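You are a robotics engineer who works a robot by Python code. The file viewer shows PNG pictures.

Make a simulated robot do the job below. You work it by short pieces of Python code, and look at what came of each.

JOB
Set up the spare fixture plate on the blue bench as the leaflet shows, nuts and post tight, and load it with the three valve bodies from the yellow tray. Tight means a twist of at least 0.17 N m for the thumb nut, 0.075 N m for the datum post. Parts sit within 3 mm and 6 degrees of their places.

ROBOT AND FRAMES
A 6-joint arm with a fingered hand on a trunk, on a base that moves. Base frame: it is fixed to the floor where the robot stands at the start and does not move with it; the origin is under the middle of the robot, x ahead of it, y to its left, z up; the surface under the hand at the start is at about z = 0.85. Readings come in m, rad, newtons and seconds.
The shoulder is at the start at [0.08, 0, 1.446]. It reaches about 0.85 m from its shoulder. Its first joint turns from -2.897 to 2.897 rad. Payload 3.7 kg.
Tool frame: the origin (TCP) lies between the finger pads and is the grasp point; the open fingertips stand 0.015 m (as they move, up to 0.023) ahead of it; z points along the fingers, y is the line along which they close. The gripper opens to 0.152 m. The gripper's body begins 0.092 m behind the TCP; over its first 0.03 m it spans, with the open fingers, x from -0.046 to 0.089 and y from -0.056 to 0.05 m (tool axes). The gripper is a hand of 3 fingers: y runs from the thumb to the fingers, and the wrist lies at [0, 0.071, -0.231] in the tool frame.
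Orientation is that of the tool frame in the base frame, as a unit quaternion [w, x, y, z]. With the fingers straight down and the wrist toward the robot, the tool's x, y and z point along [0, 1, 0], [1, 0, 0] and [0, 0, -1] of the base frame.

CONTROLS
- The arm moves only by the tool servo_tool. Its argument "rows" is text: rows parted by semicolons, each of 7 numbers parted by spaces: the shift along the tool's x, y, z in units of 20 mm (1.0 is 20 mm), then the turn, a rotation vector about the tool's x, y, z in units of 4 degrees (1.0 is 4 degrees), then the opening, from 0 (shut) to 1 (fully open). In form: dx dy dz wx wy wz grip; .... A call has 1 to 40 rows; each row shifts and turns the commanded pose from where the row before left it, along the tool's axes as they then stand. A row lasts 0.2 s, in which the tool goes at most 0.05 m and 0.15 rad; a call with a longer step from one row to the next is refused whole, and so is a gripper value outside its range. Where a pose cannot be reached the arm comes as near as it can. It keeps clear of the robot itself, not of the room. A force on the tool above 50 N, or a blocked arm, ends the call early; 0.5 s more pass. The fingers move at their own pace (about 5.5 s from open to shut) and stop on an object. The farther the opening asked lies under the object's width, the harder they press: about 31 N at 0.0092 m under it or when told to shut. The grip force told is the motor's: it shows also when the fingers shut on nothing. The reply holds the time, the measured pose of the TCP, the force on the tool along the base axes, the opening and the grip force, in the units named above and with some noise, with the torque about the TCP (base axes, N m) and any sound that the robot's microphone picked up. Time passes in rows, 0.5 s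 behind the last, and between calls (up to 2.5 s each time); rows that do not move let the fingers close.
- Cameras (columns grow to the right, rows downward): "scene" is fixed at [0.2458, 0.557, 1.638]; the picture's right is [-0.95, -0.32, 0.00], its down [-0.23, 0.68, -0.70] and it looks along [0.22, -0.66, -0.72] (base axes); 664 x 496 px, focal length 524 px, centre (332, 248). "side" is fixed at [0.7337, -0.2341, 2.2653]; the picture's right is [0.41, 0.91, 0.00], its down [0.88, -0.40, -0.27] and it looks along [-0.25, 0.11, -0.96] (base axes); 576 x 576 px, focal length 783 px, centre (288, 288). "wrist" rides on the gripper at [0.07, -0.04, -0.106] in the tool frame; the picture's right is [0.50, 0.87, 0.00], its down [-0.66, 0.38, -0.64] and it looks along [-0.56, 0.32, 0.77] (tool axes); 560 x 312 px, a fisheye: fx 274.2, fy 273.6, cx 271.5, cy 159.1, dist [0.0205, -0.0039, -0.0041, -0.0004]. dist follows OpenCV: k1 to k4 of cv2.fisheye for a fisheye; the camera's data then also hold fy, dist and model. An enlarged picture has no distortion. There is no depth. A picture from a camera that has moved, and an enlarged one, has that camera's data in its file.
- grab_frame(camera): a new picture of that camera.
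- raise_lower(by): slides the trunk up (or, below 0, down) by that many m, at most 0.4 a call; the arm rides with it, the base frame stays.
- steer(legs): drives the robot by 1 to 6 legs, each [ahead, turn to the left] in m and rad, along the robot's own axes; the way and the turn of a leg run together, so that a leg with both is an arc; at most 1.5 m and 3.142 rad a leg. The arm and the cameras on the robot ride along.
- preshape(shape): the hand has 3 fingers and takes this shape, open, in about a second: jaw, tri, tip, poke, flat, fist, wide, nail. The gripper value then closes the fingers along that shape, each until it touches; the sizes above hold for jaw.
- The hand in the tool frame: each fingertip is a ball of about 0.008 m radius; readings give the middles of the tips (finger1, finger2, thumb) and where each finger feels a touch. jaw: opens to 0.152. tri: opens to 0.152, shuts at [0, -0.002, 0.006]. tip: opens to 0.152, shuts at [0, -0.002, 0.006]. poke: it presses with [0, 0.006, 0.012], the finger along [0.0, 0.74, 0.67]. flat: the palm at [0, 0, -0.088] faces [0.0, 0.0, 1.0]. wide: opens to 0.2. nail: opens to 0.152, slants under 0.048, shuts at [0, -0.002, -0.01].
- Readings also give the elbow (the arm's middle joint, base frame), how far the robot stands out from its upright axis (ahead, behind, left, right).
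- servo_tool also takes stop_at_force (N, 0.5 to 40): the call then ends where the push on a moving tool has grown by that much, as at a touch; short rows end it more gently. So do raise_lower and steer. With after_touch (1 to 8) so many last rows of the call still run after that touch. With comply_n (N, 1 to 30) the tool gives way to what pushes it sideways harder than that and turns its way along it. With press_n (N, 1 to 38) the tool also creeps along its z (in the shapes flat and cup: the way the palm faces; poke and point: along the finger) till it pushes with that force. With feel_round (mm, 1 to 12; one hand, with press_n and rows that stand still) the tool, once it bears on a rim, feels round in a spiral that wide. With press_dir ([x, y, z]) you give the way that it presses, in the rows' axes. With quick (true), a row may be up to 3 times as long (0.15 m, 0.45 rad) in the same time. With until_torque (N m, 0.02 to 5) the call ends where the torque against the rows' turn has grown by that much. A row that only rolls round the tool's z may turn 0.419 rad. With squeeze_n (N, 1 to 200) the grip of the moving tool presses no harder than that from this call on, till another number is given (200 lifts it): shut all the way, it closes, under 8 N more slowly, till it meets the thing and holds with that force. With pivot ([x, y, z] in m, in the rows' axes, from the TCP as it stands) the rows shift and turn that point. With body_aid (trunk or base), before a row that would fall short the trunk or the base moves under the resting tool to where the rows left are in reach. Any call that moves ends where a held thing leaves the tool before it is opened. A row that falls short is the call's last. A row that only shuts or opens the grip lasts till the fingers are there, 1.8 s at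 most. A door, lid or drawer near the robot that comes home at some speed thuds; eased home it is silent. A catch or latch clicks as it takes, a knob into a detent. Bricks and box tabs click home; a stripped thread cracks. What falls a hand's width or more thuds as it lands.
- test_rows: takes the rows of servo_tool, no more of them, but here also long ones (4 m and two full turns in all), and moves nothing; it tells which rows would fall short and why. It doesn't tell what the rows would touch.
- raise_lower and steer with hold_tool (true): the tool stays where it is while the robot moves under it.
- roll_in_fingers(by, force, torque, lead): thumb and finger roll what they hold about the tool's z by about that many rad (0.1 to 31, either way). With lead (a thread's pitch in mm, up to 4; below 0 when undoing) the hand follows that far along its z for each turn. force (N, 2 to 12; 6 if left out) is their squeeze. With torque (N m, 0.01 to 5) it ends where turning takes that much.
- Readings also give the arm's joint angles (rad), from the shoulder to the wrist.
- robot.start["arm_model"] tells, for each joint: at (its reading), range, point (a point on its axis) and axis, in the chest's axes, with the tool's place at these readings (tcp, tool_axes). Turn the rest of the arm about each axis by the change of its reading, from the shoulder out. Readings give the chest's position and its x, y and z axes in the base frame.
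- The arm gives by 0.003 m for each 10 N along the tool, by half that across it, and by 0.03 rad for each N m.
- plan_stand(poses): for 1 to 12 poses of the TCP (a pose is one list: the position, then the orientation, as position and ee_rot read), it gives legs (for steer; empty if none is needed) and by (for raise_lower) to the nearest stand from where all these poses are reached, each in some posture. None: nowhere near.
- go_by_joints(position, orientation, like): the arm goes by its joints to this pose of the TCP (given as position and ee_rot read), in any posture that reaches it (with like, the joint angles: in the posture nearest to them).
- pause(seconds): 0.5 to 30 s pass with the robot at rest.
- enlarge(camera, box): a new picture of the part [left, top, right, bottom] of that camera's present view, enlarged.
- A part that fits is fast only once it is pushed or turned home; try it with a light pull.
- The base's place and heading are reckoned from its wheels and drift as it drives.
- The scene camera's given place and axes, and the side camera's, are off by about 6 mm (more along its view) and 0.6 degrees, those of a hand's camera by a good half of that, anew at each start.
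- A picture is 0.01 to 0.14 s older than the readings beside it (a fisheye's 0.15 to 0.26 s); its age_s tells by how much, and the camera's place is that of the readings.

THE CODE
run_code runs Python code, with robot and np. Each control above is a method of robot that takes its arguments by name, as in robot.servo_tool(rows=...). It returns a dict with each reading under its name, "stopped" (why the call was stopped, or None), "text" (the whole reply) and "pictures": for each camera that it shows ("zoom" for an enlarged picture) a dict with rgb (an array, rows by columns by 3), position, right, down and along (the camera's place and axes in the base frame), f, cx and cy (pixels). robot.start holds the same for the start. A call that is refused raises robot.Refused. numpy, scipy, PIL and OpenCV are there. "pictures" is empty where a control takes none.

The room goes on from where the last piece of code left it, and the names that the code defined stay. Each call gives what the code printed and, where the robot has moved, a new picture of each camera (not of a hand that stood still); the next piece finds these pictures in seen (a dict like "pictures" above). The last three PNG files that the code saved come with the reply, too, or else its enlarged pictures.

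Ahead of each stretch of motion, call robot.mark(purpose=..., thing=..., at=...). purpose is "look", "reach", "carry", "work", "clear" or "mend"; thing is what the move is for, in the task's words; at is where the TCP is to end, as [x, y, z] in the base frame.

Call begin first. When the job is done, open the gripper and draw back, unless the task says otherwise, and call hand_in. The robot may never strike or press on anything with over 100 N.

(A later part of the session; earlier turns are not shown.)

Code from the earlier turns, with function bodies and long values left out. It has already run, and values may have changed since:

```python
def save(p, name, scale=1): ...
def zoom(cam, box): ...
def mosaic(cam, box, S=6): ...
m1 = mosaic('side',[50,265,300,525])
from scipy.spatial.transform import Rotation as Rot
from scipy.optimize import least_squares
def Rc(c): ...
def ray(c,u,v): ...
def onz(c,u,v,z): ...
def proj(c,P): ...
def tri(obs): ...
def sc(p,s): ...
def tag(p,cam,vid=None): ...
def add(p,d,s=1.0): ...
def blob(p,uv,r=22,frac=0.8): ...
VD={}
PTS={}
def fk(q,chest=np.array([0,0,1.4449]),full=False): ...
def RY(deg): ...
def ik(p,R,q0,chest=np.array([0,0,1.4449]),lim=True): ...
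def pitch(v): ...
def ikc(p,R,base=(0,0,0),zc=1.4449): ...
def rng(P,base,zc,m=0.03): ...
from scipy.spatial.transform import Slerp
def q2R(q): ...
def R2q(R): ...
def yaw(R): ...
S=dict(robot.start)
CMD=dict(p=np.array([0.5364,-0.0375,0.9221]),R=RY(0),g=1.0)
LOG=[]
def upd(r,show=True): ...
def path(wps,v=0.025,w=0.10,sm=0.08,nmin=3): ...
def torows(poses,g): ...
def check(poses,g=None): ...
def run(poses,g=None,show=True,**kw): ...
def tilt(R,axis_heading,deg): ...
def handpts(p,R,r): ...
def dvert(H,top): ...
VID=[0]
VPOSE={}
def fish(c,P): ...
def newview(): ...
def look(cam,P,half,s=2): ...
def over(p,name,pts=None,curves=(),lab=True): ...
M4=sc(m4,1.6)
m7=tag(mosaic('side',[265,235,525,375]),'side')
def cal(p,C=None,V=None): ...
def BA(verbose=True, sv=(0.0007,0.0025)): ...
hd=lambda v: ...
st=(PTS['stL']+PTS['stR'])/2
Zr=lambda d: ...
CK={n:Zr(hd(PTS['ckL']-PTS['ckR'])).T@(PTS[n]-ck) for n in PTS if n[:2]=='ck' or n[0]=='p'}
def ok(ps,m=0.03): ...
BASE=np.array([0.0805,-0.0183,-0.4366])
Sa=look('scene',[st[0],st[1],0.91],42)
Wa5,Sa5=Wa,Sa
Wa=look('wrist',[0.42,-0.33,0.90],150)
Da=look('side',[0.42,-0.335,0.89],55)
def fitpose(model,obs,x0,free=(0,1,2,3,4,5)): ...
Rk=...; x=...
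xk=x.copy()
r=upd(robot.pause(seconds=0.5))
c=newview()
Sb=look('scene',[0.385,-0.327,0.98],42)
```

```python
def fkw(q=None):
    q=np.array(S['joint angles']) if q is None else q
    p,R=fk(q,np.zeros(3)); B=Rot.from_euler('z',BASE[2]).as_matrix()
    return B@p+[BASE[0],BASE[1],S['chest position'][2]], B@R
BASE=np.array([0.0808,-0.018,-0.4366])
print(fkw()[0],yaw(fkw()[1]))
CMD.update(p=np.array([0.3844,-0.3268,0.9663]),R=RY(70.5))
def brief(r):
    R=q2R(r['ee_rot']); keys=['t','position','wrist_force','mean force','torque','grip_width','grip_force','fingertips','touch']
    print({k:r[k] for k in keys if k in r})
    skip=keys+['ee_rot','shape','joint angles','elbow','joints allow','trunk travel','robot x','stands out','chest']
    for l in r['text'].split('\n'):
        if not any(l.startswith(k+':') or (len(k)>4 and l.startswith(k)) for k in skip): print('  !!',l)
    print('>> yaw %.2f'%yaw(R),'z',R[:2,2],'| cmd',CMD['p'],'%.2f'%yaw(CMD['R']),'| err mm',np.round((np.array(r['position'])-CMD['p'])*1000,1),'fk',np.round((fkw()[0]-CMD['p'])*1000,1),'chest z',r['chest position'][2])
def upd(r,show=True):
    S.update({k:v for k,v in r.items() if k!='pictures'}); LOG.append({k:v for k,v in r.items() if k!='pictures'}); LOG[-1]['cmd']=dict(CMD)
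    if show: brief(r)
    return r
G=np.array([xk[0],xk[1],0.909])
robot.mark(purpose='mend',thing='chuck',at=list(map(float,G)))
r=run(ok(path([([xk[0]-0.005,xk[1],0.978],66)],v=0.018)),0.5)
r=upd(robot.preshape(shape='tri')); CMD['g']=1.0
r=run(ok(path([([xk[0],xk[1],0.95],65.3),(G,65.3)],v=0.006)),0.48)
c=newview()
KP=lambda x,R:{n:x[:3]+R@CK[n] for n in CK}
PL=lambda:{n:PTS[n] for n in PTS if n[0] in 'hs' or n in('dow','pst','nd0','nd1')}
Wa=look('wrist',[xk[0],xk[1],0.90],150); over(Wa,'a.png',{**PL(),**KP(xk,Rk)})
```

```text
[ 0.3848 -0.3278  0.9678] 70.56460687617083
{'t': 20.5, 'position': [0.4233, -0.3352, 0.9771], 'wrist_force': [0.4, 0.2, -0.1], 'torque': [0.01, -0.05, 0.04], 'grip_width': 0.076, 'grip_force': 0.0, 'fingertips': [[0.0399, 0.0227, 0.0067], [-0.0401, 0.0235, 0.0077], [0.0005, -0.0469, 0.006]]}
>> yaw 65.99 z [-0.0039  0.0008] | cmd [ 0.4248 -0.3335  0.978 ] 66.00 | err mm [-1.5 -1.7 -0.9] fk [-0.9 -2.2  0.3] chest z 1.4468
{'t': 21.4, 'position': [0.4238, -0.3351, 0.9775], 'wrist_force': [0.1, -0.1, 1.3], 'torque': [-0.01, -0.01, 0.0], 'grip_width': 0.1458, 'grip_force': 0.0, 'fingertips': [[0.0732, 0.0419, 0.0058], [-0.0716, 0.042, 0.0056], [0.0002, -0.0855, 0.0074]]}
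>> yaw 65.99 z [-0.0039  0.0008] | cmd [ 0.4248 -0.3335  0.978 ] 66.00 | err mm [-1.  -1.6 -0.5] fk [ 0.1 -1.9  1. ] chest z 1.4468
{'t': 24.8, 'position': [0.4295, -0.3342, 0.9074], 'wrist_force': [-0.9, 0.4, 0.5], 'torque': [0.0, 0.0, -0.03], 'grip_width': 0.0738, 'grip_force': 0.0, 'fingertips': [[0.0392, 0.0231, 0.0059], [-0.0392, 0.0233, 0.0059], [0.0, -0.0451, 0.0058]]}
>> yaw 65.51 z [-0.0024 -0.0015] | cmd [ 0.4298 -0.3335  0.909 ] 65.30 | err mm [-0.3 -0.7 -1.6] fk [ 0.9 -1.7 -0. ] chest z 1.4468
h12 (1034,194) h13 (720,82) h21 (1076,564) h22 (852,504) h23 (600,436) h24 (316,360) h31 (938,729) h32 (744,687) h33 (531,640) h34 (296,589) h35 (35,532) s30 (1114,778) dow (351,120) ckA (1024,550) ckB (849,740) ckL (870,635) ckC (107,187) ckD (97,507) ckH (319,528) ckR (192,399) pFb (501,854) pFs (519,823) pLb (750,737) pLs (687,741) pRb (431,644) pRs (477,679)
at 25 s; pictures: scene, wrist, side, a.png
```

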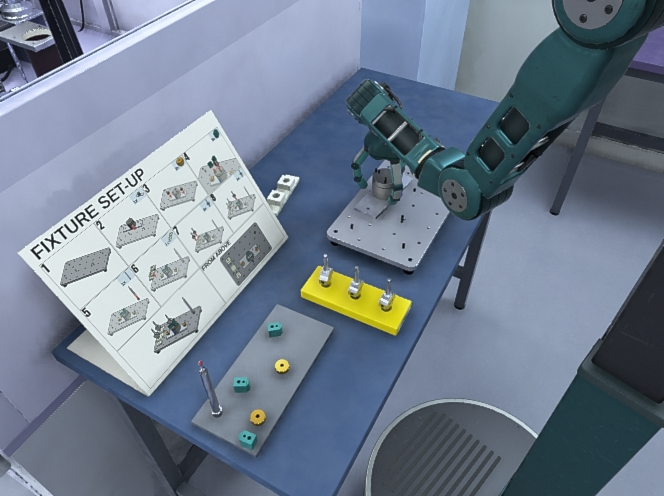

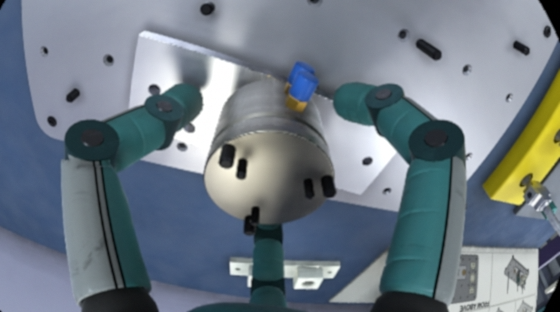

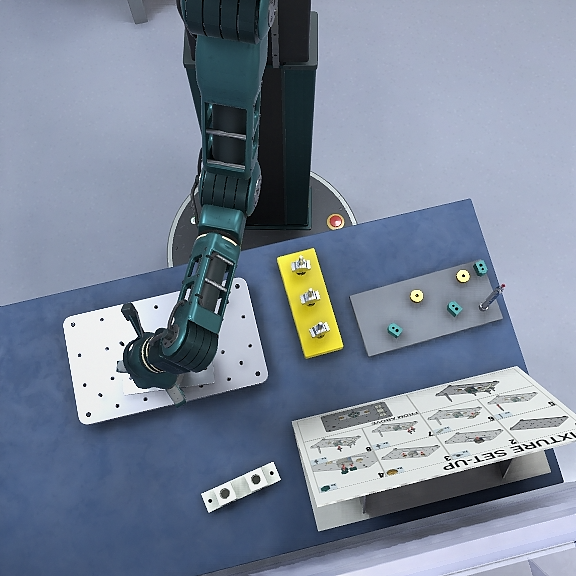

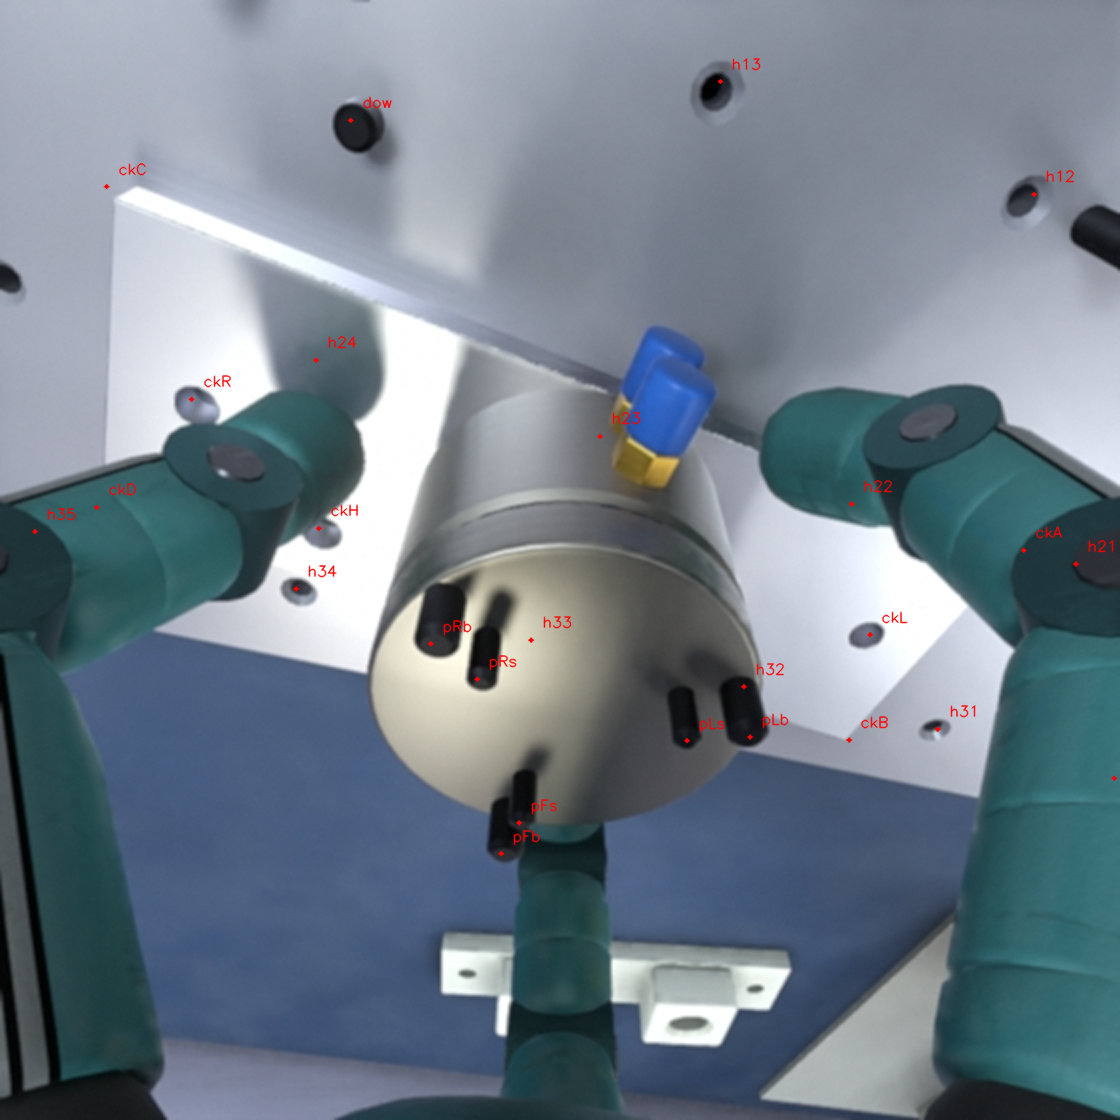

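```python
add(Wa,dict(h12=(1027,201),h13=(718,93),h31=(935,730),h34=(299,591),dow=(354,128),neB1=(689,1026),neL=(755,989),neR=(467,973),neE=(441,994),neD=(773,1009),neC=(792,968)),1.3)
here=lambda n=1:[(CMD['p'].copy(),CMD['R'].copy())]*n
robot.mark(purpose='mend',thing='chuck',at=[float(G[0]),float(G[1]),0.914])
r=run(here(3),0.0)
r=run(path([(CMD['p']+[0,0,0.006],CMD['R'])])+[(CMD['p']+[0,0,0.006],CMD['R'])]*2)
c=newview()
Wa=look('wrist',[xk[0],xk[1],0.905],150); over(Wa,'a.png',{**PL(),**KP(xk,Rk)},lab=False)
```

```text
{'t': 27.3, 'position': [0.429, -0.3344, 0.907], 'wrist_force': [0.2, -0.7, -0.4], 'mean force': [-0.45, -0.12, 0.08], 'torque': [-0.02, 0.0, -0.01], 'grip_width': 0.0506, 'grip_force': 30.6, 'fingertips': [[0.0289, 0.0166, 0.0053], [-0.0282, 0.0156, 0.0051], [-0.0005, -0.0324, 0.0048]], 'touch': [[0.0248, 0.0136, 0.0051], [-0.0241, 0.0137, 0.0049], [-0.0002, -0.0275, 0.0047]]}
>> yaw 65.51 z [-0.0043 -0.0011] | cmd [ 0.4298 -0.3335  0.909 ] 65.30 | err mm [-0.8 -0.9 -2. ] fk [ 1.2 -1.3 -0.2] chest z 1.4468
{'t': 28.4, 'position': [0.4312, -0.3352, 0.9112], 'wrist_force': [-0.4, 0.1, -9.6], 'mean force': [-0.08, 0.13, -9.56], 'torque': [0.0, 0.0, -0.01], 'grip_width': 0.0506, 'grip_force': 31.2, 'fingertips': [[0.0289, 0.0166, 0.0053], [-0.0282, 0.0156, 0.0051], [0.0008, -0.0317, 0.0063]], 'touch': [[0.0244, 0.0137, 0.0057], [-0.024, 0.0148, 0.0046], [0.0004, -0.0265, 0.0056]]}
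>> yaw 65.51 z [-0.0043 -0.0011] | cmd [ 0.4298 -0.3335  0.915 ] 65.30 | err mm [ 1.4 -1.7 -3.8] fk [ 0.9 -1.6 -2.6] chest z 1.4454
at 28 s; pictures: scene, wrist, side, a.png
```

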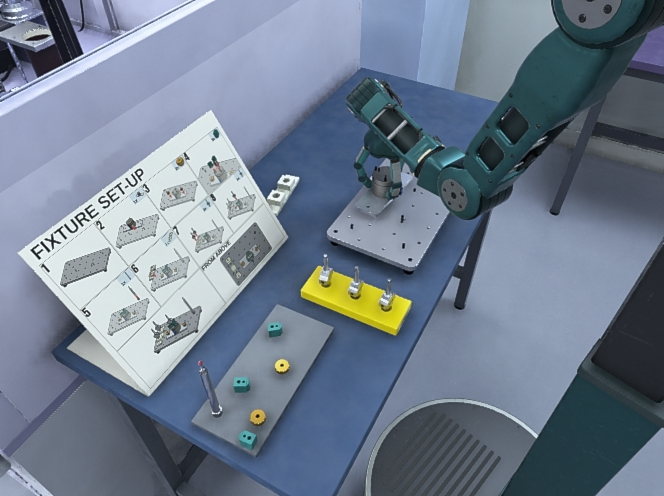

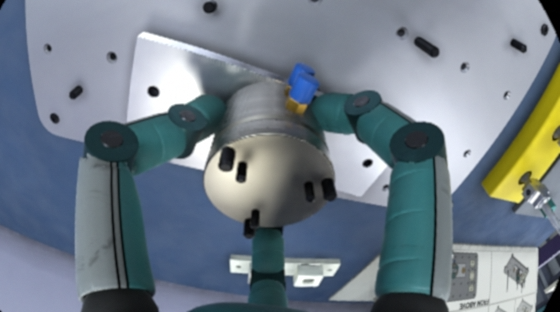

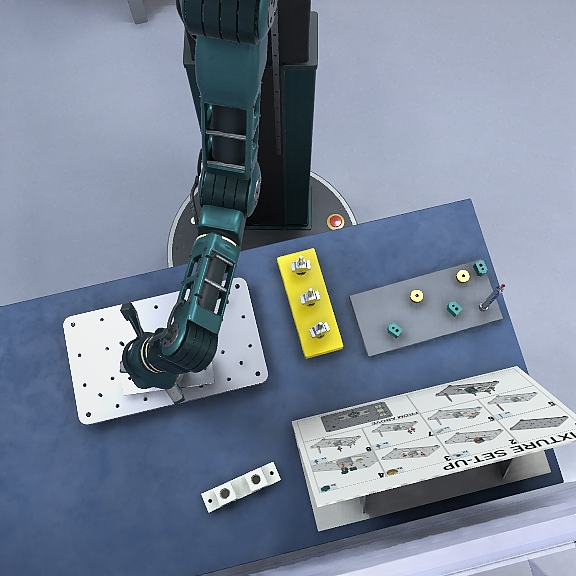

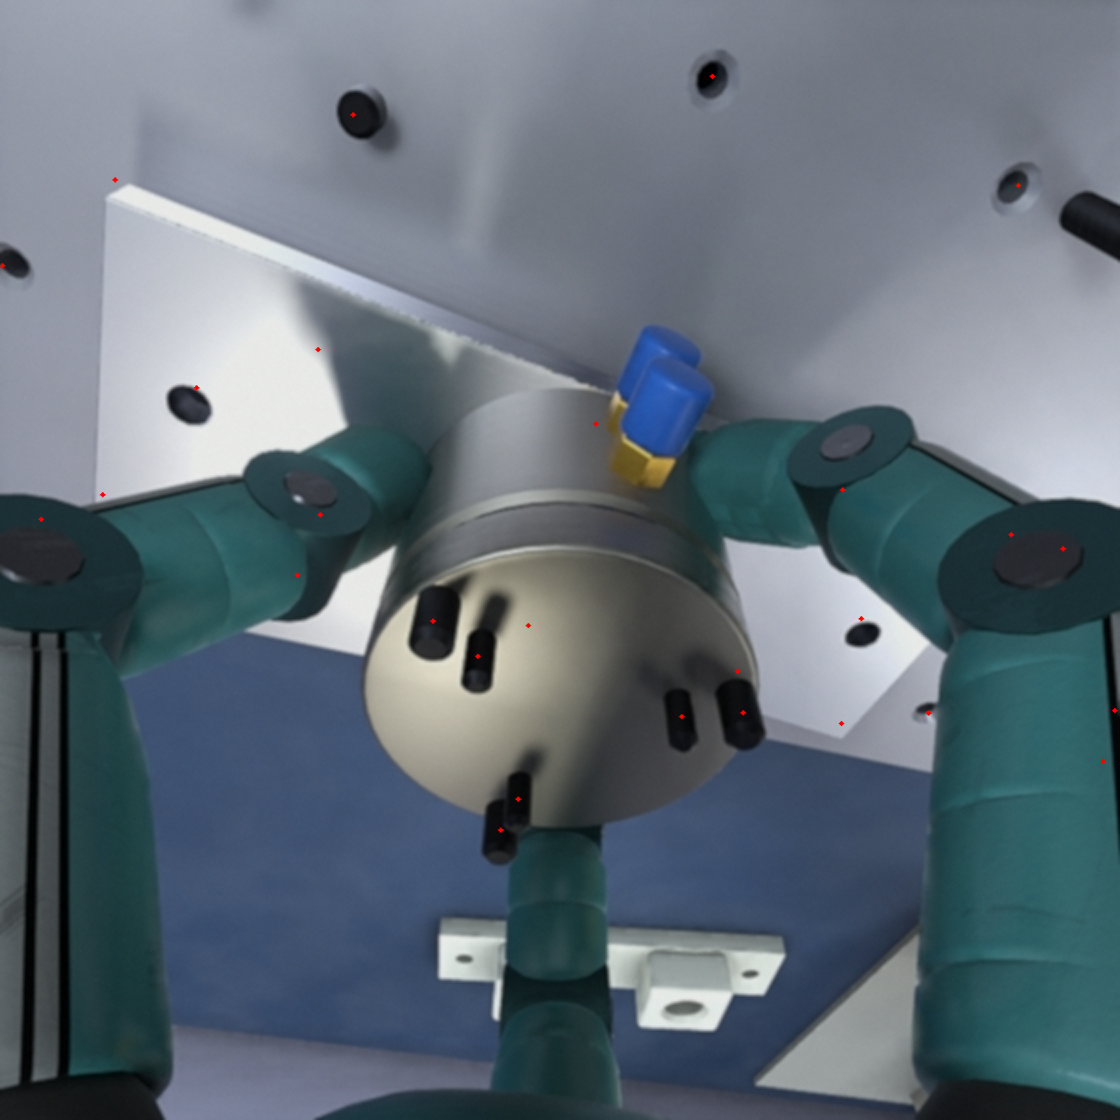

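```python
st=(PTS['stL']+PTS['stR'])/2; syaw=hd(PTS['stL']-PTS['stR'])
T=np.array([st[0],st[1],0.909+0.0026+0.0203+0.004]); th=65.3+syaw-xk[3]; print(T,th)
ps=ok(path([([xk[0],xk[1],T[2]+0.003],65.3),(T+[0,0,0.001],th)],v=0.008))
robot.mark(purpose='carry',thing='chuck',at=[float(T[0]),float(T[1]),0.909])
r=run(ps)
c=newview()
xT=np.r_[st[:2],0.8878+0.0253,syaw,0,0]
Wa=look('wrist',[st[0],st[1],0.925],150); over(Wa,'a.png',{**PL(),**KP(xT,Zr(syaw))})
Sa=look('scene',[st[0],st[1],0.91],42); over(Sa,'b.png',{**PL(),**KP(xT,Zr(syaw))},lab=False)
Da=look('side',[st[0],st[1],0.91],55); over(Da,'c.png',{**PL(),**KP(xT,Zr(syaw))},lab=False)
```

```text
[ 0.3596 -0.3237  0.9359] 71.41854311548451
{'t': 32.6, 'position': [0.3605, -0.3231, 0.9367], 'wrist_force': [0.4, 0.8, -9.0], 'torque': [0.01, -0.02, 0.0], 'grip_width': 0.0505, 'grip_force': 31.7, 'fingertips': [[0.0289, 0.0166, 0.0053], [-0.0282, 0.0156, 0.0051], [0.0008, -0.0317, 0.0063]], 'touch': [[0.0249, 0.0138, 0.0059], [-0.024, 0.0138, 0.0046], [-0.0001, -0.0267, 0.0068]]}
>> yaw 71.36 z [ 0.0016 -0.0023] | cmd [ 0.3596 -0.3237  0.9369] 71.42 | err mm [ 0.9  0.6 -0.2] fk [ 0.3 -0.5  0.6] chest z 1.4454
h02 (935,301) h03 (708,195) h04 (440,70) h10 (1114,646) h11 (960,589) h12 (787,525) h13 (591,453) h14 (368,371) h15 (111,277) h20 (976,772) h21 (836,730) h22 (682,683) h23 (511,631) h24 (320,573) h25 (104,508) h31 (751,828) h32 (611,791) h33 (457,751) h34 (288,707) h35 (100,657) s30 (879,869) dow (358,463) nd1 (872,841) stL (848,590) stR (232,374) ckA (1012,544) ckB (846,732) ckL (865,628) ckC (123,198) ckD (114,509) ckH (329,528) ckR (205,403) pFb (507,837) pFs (524,806) pLb (744,719) pLs (684,724) pRb (438,631) pRs (483,665)
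at 33 s; pictures: scene, wrist, side, a.png, b.png, c.png
```

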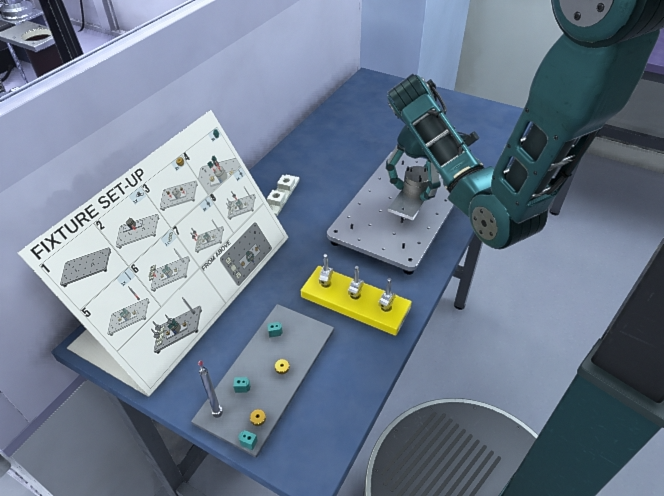

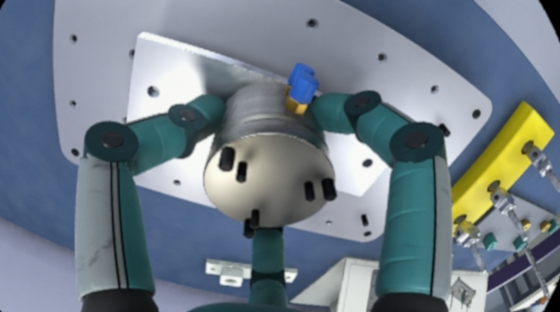

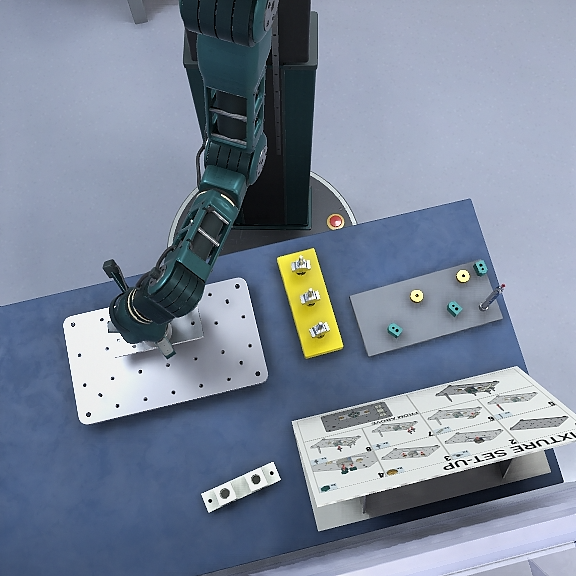

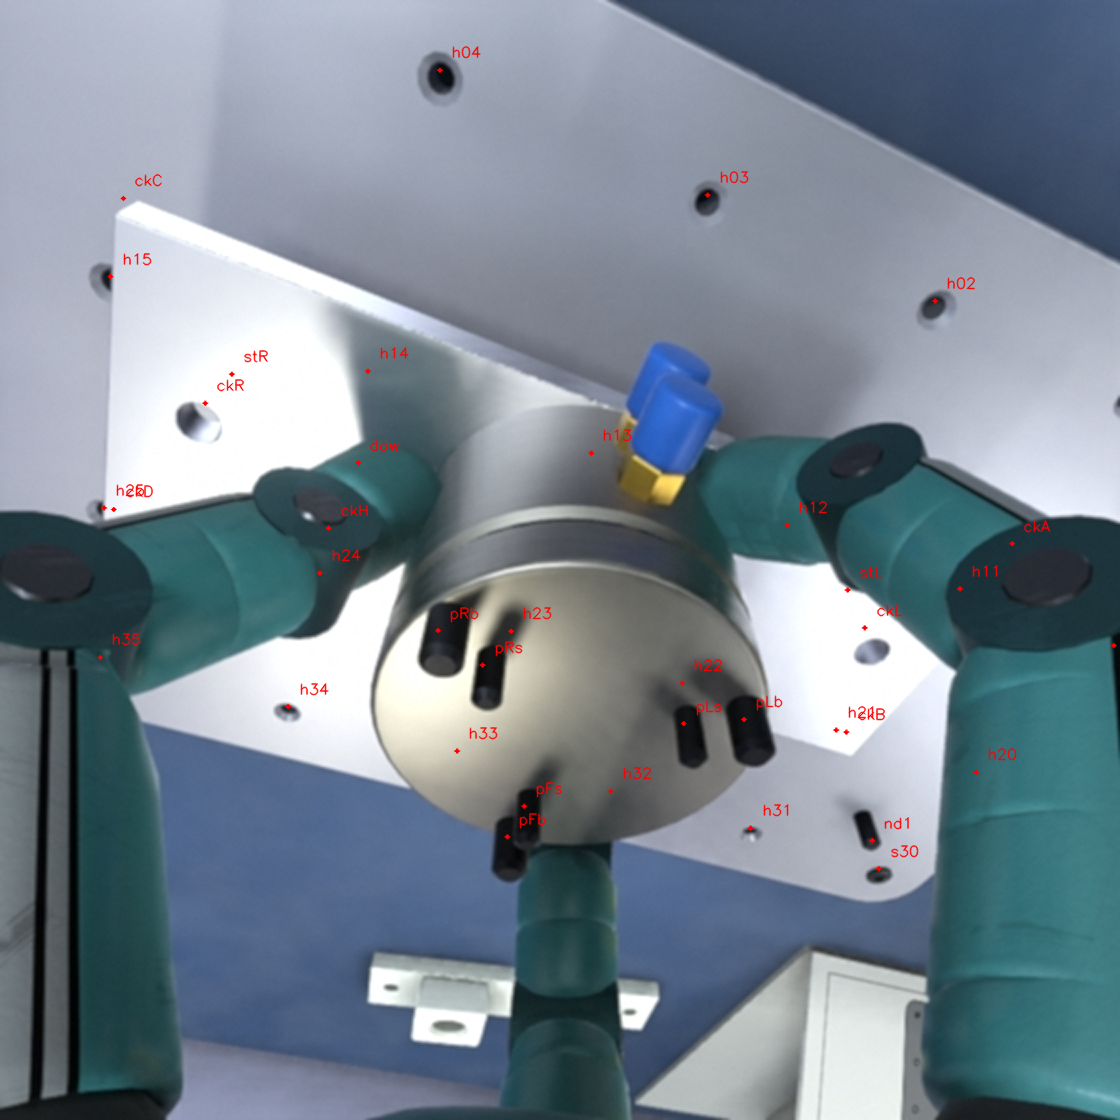

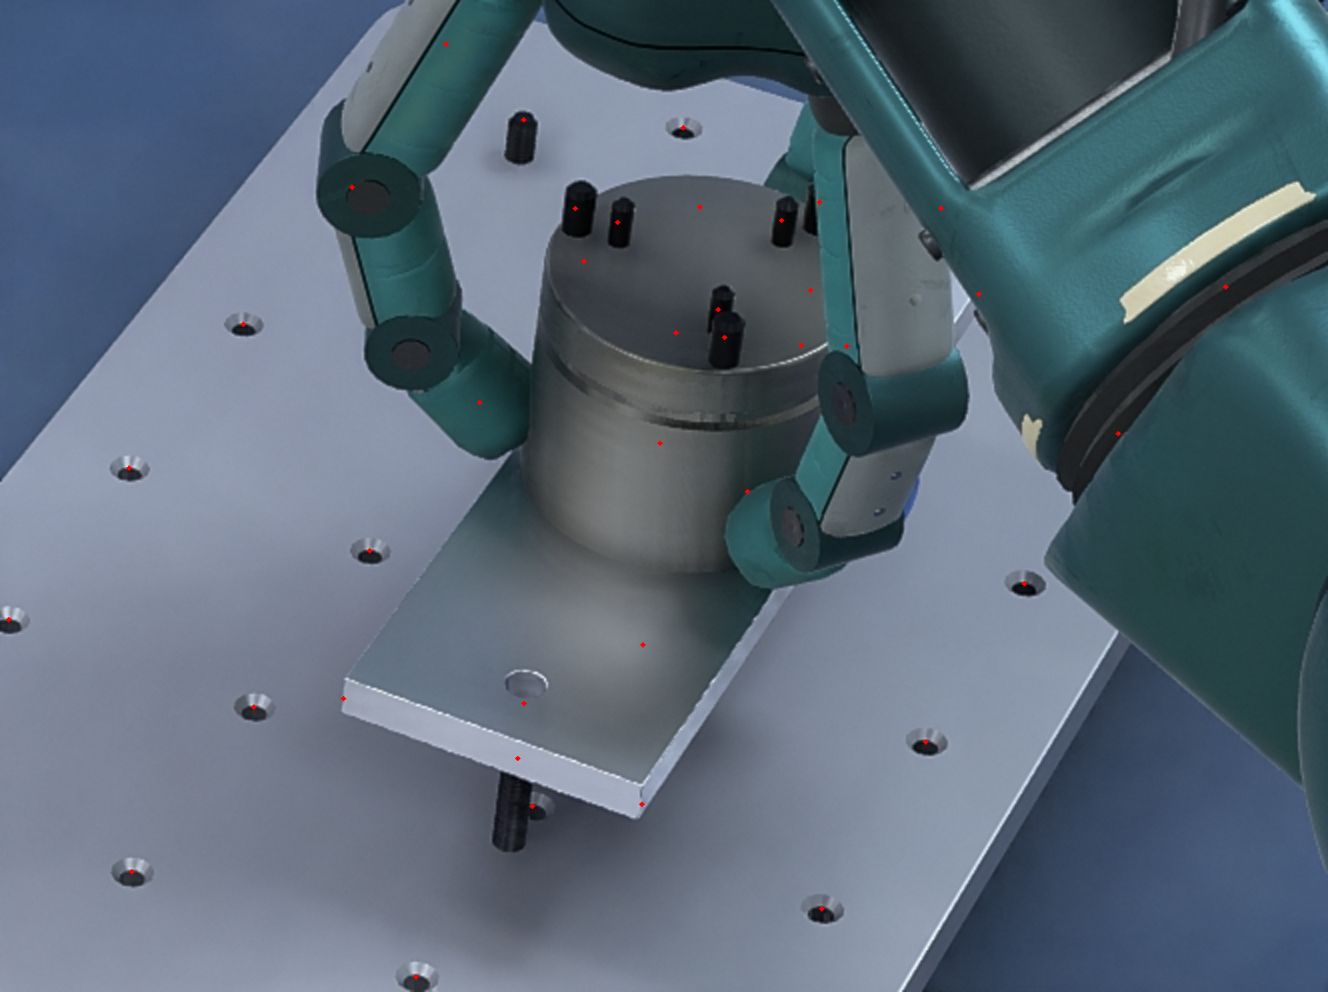

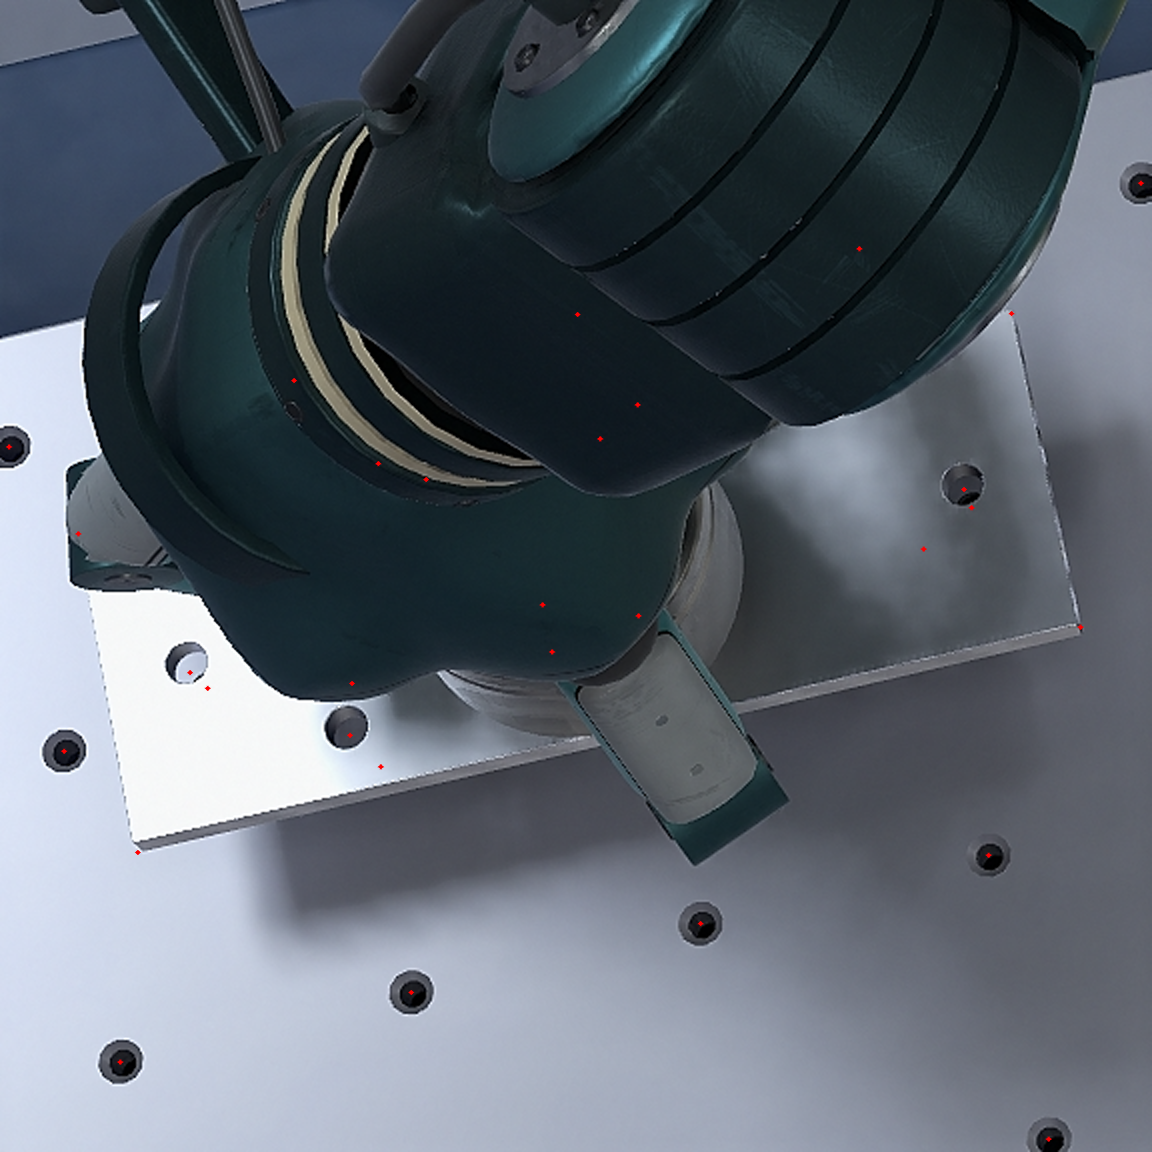

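```python
add(Wa,dict(h04=(440,78),h03=(709,202),h02=(936,308),h34=(287,712),h31=(751,834),s30=(879,875),nd1=(872,846),neR=(391,987),neL=(629,1012),neB0=(448,1027),neE=(367,1004),neD=(645,1030)),1.3)
BA()
x,Rk=fitpose(CK,[(Da,dict(ckB=(1080,622),ckD=(133,843),ckL=(963,484),ckR=(186,663),ckH=(346,727))),
 (Sa,dict(ckA=(644,785),ckB=(345,678),ckL=(526,684),pFb=(581,188),pFs=(623,203),pLb=(729,319),pLs=(722,291),pRs=(787,203))),(Wa,dict(ckC=(116,215),ckR=(198,422),ckB=(852,755),ckL=(872,652),pRb=(440,668),pRs=(486,702),pLb=(756,757),pLs=(693,761),pFb=(508,874)))],xT)
st=(PTS['stL']+PTS['stR'])/2; syaw=hd(PTS['stL']-PTS['stR']); print(st,syaw)
for a,b in [('ckL','stL'),('ckR','stR'),('ckH','dow')]: print((PTS[b]-(x[:3]+Rk@(CK[a]-[0,0,0.008])))*1000)
```

```text
cost 64.62932862711085 n 295 drift [0.0005 0.0035 0.0003]
[[-0.0013  0.0055  0.0025  0.0071 -0.0035  0.0012]
 [-0.0013 -0.0011  0.0094  0.0046 -0.0007  0.0063]
 [ 0.002   0.0008 -0.0014  0.0033 -0.0032  0.    ]]
sd wrist [0.0008 0.002  0.0024 0.0014 0.0019 0.0021]
V [[-0.  -0.3  0.4  0.6  3.  -2.5]
 [ 0.2 -0.5  0.7 -3.1 -1.1  3.8]
 [-0.2  0.2 -0.9 -0.8  0.5  0.2]
 [ 1.   0.9  0.5  2.   0.2  0.7]
 [-0.4  0.4 -0.1 -0.4 -0.1  0.2]
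 [-0.3  0.4  0.3 -0.9 -2.  -1.5]
 [-0.  -0.4 -0.4  0.5 -1.  -0.4]
 [ 0.1  0.1 -1.3  1.1 -0.5  1. ]
 [-0.  -0.8  0.5  1.9  0.2 -1. ]]
pt sd [0.001  0.001  0.0031] plate z 0.8799526450529204 pitch 0.05020998488365399
[('wrist', 8, 'neD', array([-3.1,  1.1])), ('wrist', 10, 'neD', array([-3.5, -0.2]))]
pose [ 0.3598 -0.3231  0.9182 79.2016 -0.2126 -0.2909] res [ 0.4 -0.5 -0.4  0.2  1.1 -1.1  0.1  0.1  0.4 -0.3 -1.9  1.3 -1.8  0.5 -1.5  0.3 -1.8 -0.8 -1.5 -1.6 -0.8 -1.2 -0.  -1.3 -0.7 -2.7 -3.6 -2.4 -0.8  0.4  1.4
  0.7  1.5 -0.8 -1.  -1.7 -0.8 -1.1  0.7 -1.   0.9 -1.   1.2 -0.5]
[ 0.3598 -0.3237  0.9002] 79.44315123828216
[-0.3565 -0.7834 -9.9435]
[  0.3124  -0.2563 -10.0522]
[  0.1563  -0.2401 -23.4369]
at 33 s; pictures: none, as the robot has not moved
```

```python
def line(p1,R1,n):
    p0=CMD['p']; sl=Slerp([0,1],Rot.from_matrix([CMD['R'],RY(R1) if np.isscalar(R1) else R1]))
    return [(p0+(np.array(p1)-p0)*i/n,sl(i/n).as_matrix()) for i in range(1,n+1)]
def down(dxy,dyaw,d1,d2,step=0.004,n1=2):
    p1=CMD['p']+[dxy[0],dxy[1],-d1]; R=Zr(dyaw)@CMD['R']; n=int(np.ceil(d2/step))
    return line(p1,R,n1)+[(p1-[0,0,d2*i/n],R) for i in range(1,n+1)]
r=run(ok(down((0,-0.0005),0.25,0.006,0.028)),stop_at_force=9)
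c=newview()
xT=np.r_[st[:2],0.8879,syaw,0,0]
Sa=look('scene',[st[0],st[1],0.90],42); over(Sa,'b.png',{**PL(),**KP(xT,Zr(syaw))},lab=False)
```

```text
{'t': 35.2, 'position': [0.3609, -0.3254, 0.9066], 'wrist_force': [-0.3, 0.0, -6.6], 'torque': [0.04, 0.04, -0.02], 'grip_width': 0.0505, 'grip_force': 31.4, 'fingertips': [[0.0289, 0.0166, 0.0053], [-0.0282, 0.0156, 0.0051], [0.0005, -0.0319, 0.0053]], 'touch': [[0.0235, 0.0139, 0.006], [-0.0242, 0.0148, 0.0051], [-0.0007, -0.0264, 0.005]]}
  !! stopped in row 9: the force on the tool changed by as much as was asked; the commanded pose now lies on the row's line, as far along as the tool got
>> yaw 71.81 z [-0.0003 -0.002 ] | cmd [ 0.3596 -0.3242  0.9029] 71.67 | err mm [ 1.3 -1.2  3.7] fk [ 0.5 -0.2  5.2] chest z 1.4462
at 35 s; pictures: scene, wrist, side, b.png
```

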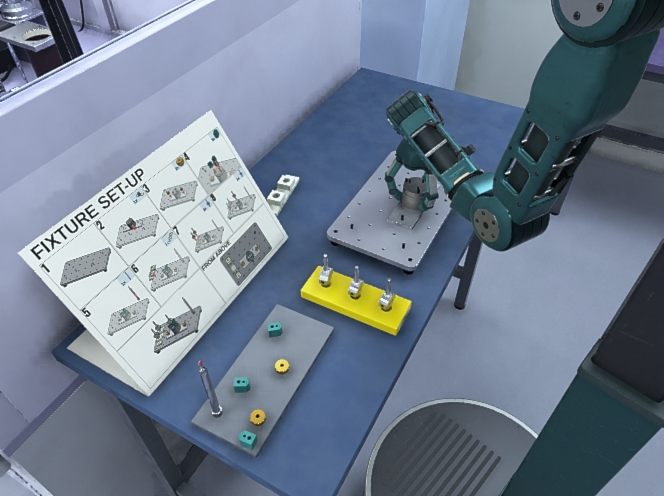

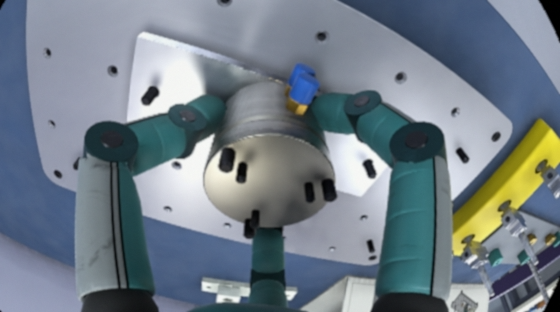

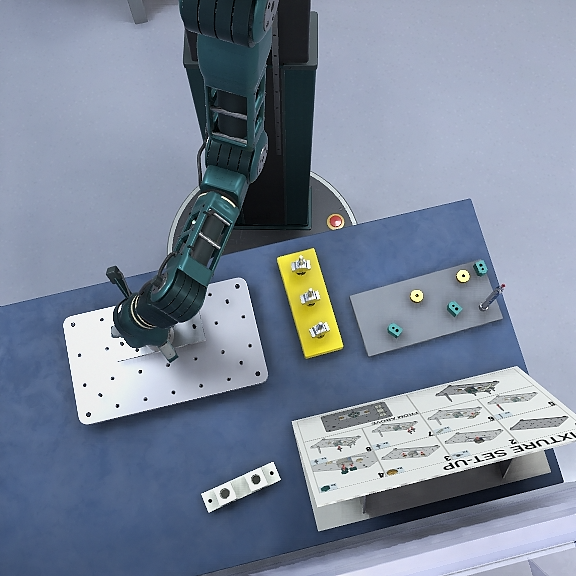

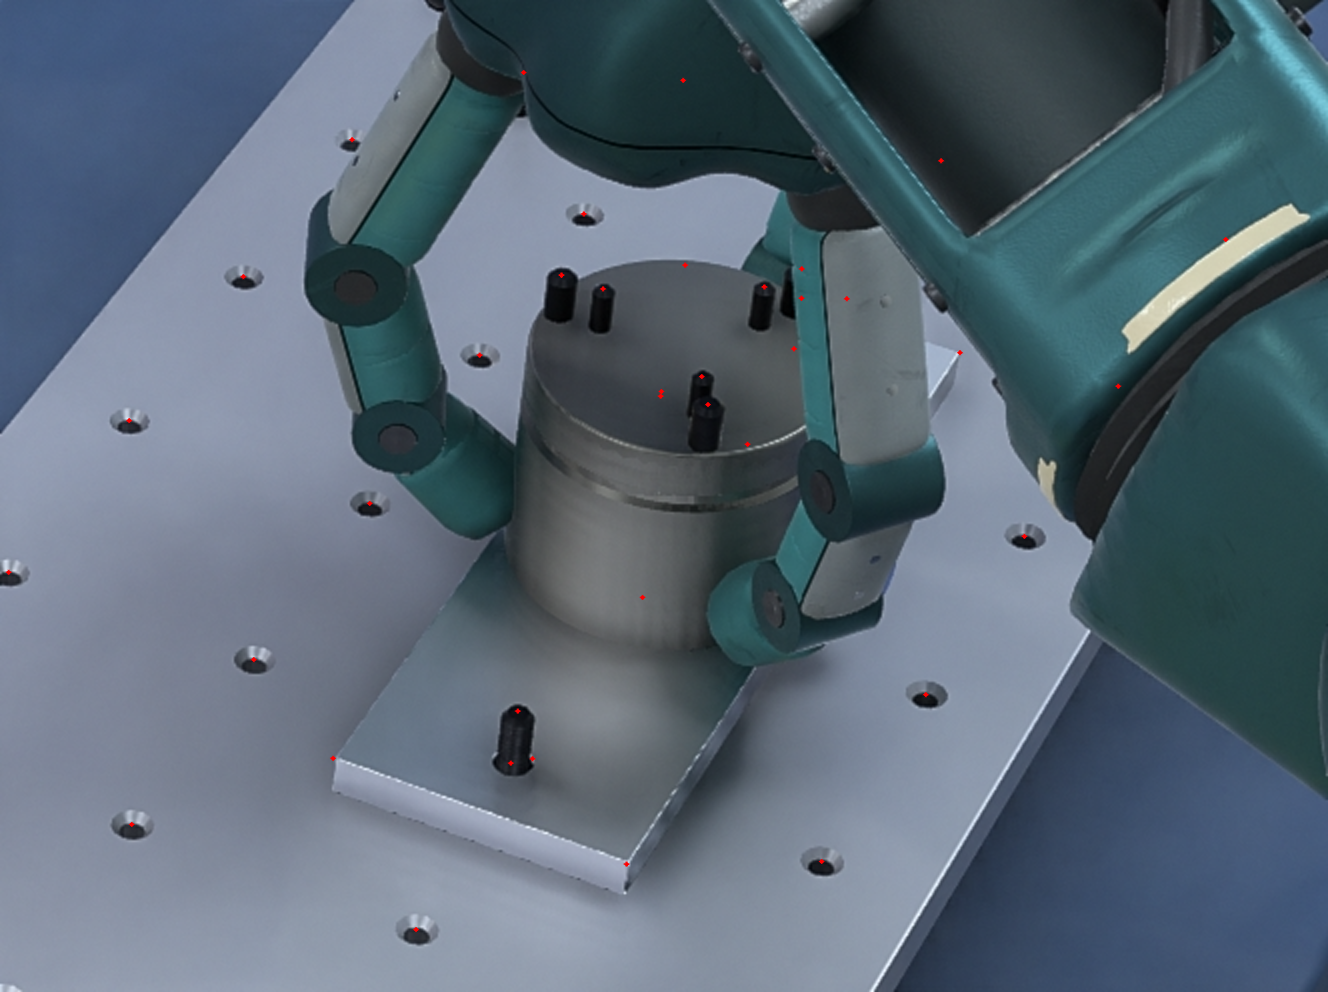

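```python
vs=sorted(v for v in VPOSE if v in VD)
MP=np.mean([q2R(VPOSE[v]['S']['ee_rot']).T@(VPOSE[v]['cam']['position']-np.array(VPOSE[v]['S']['position'])) for v in VPOSE],0)
MR=Rot.from_matrix([Rc(VPOSE[v]['cam'])@q2R(VPOSE[v]['S']['ee_rot']) for v in VPOSE]).mean().as_matrix(); print(MP,MR)
def toolpose(v):
    c=cal(VPOSE[v]['cam']); R=Rc(c).T@MR; return c['position']-R@MP,R
for v in vs[2:]:
    p,R=toolpose(v); print(v,p,'%.2f'%yaw(R),R[:2,2],(p-VPOSE[v]['S']['position'])*1000)
p,R=toolpose(10); print('chuck axis in tool',R.T@(x[:3]+Rk@[0,0,0.013]-p))
cM=cal(M4); c7=cal(m7)
print('mat',tri([(cM,680,1494),(c7,1297,147)]),tri([(cM,64,1163),(c7,1427,497)]))
CMD['p']=np.array([0.3598,-0.3243,0.9072])
robot.mark(purpose='clear',thing='chuck',at=[0.37,-0.30,0.995])
r=run(line(CMD['p']-[0,0,0.001],CMD['R'],1)+[(CMD['p']-[0,0,0.001],CMD['R'])],[0,0.47],show=False)
ps=ok(path([(CMD['p']+[0,0,0.065],72),([0.40,-0.22,1.0],92)],v=0.022))
r=run(ps)
r=upd(robot.preshape(shape='tip')); CMD['g']=1.0
Sa=look('scene',[st[0],st[1],0.90],42); over(Sa,'a.png',{**PL(),**KP(xT,Zr(syaw))},lab=False)
Da=look('side',[st[0],st[1],0.90],55); over(Da,'b.png',{**PL(),**KP(xT,Zr(syaw))},lab=False)
```

```text
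[ 0.0716 -0.0409 -0.1047] [[ 0.4999  0.8661 -0.0002]
 [-0.6631  0.3826 -0.6434]
 [-0.5572  0.3218  0.7655]]
2 [ 0.5482 -0.3013  0.9965] 62.67 [-0.002  0.001] [-0.8655  2.8368  1.9464]
3 [ 0.5592 -0.3427  0.888 ] 67.47 [-0.0023 -0.001 ] [-0.1721  0.2202  0.9753]
4 [ 0.5574 -0.3479  0.8863] 67.38 [ 0.0004 -0.0004] [-1.4301  0.5531  0.9483]
5 [ 0.3842 -0.3262  0.9677] 70.38 [ 0.0008 -0.0056] [-0.3811  0.6774  1.272 ]
6 [ 0.383  -0.3256  0.9679] 70.39 [-0.0034 -0.0061] [-1.6093  1.3401  1.5039]
8 [ 0.4296 -0.3331  0.9096] 65.38 [-0.0062 -0.0035] [0.0616 1.1385 2.1924]
10 [ 0.3588 -0.3227  0.9385] 71.16 [-0.0026 -0.0043] [-1.7062  0.3625  1.813 ]
chuck axis in tool [-0.001   0.      0.0073]
mat (array([0.465 , 0.2835, 0.856 ]), [0.0003, 0.0003]) (array([0.582 , 0.2659, 0.8576]), [0.0001, 0.0001])
{'t': 39.3, 'position': [0.3998, -0.2193, 0.9995], 'wrist_force': [0.2, 0.7, -0.3], 'torque': [0.01, 0.0, 0.03], 'grip_width': 0.0717, 'grip_force': 0.2, 'fingertips': [[0.0379, 0.0221, 0.0066], [-0.0382, 0.0226, 0.0054], [0.0005, -0.0445, 0.006]]}
>> yaw 92.06 z [ 0.0001 -0.004 ] | cmd [ 0.4  -0.22  1.  ] 92.00 | err mm [-0.2  0.7 -0.5] fk [ 0.5  0.6 -0.9] chest z 1.4452
{'t': 40.2, 'position': [0.3998, -0.2195, 0.9995], 'wrist_force': [0.3, 0.1, -0.2], 'torque': [0.01, -0.02, 0.02], 'grip_width': 0.1438, 'grip_force': 0.0, 'fingertips': [[0.0727, 0.0423, 0.0058], [-0.0721, 0.0418, 0.0058], [0.0001, -0.0843, 0.0059]]}
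>> yaw 92.06 z [ 0.0001 -0.004 ] | cmd [ 0.4  -0.22  1.  ] 92.00 | err mm [-0.2  0.5 -0.5] fk [ 0.3  0.5 -0.9] chest z 1.4452
at 40 s; pictures: scene, wrist, side, a.png, b.png
```

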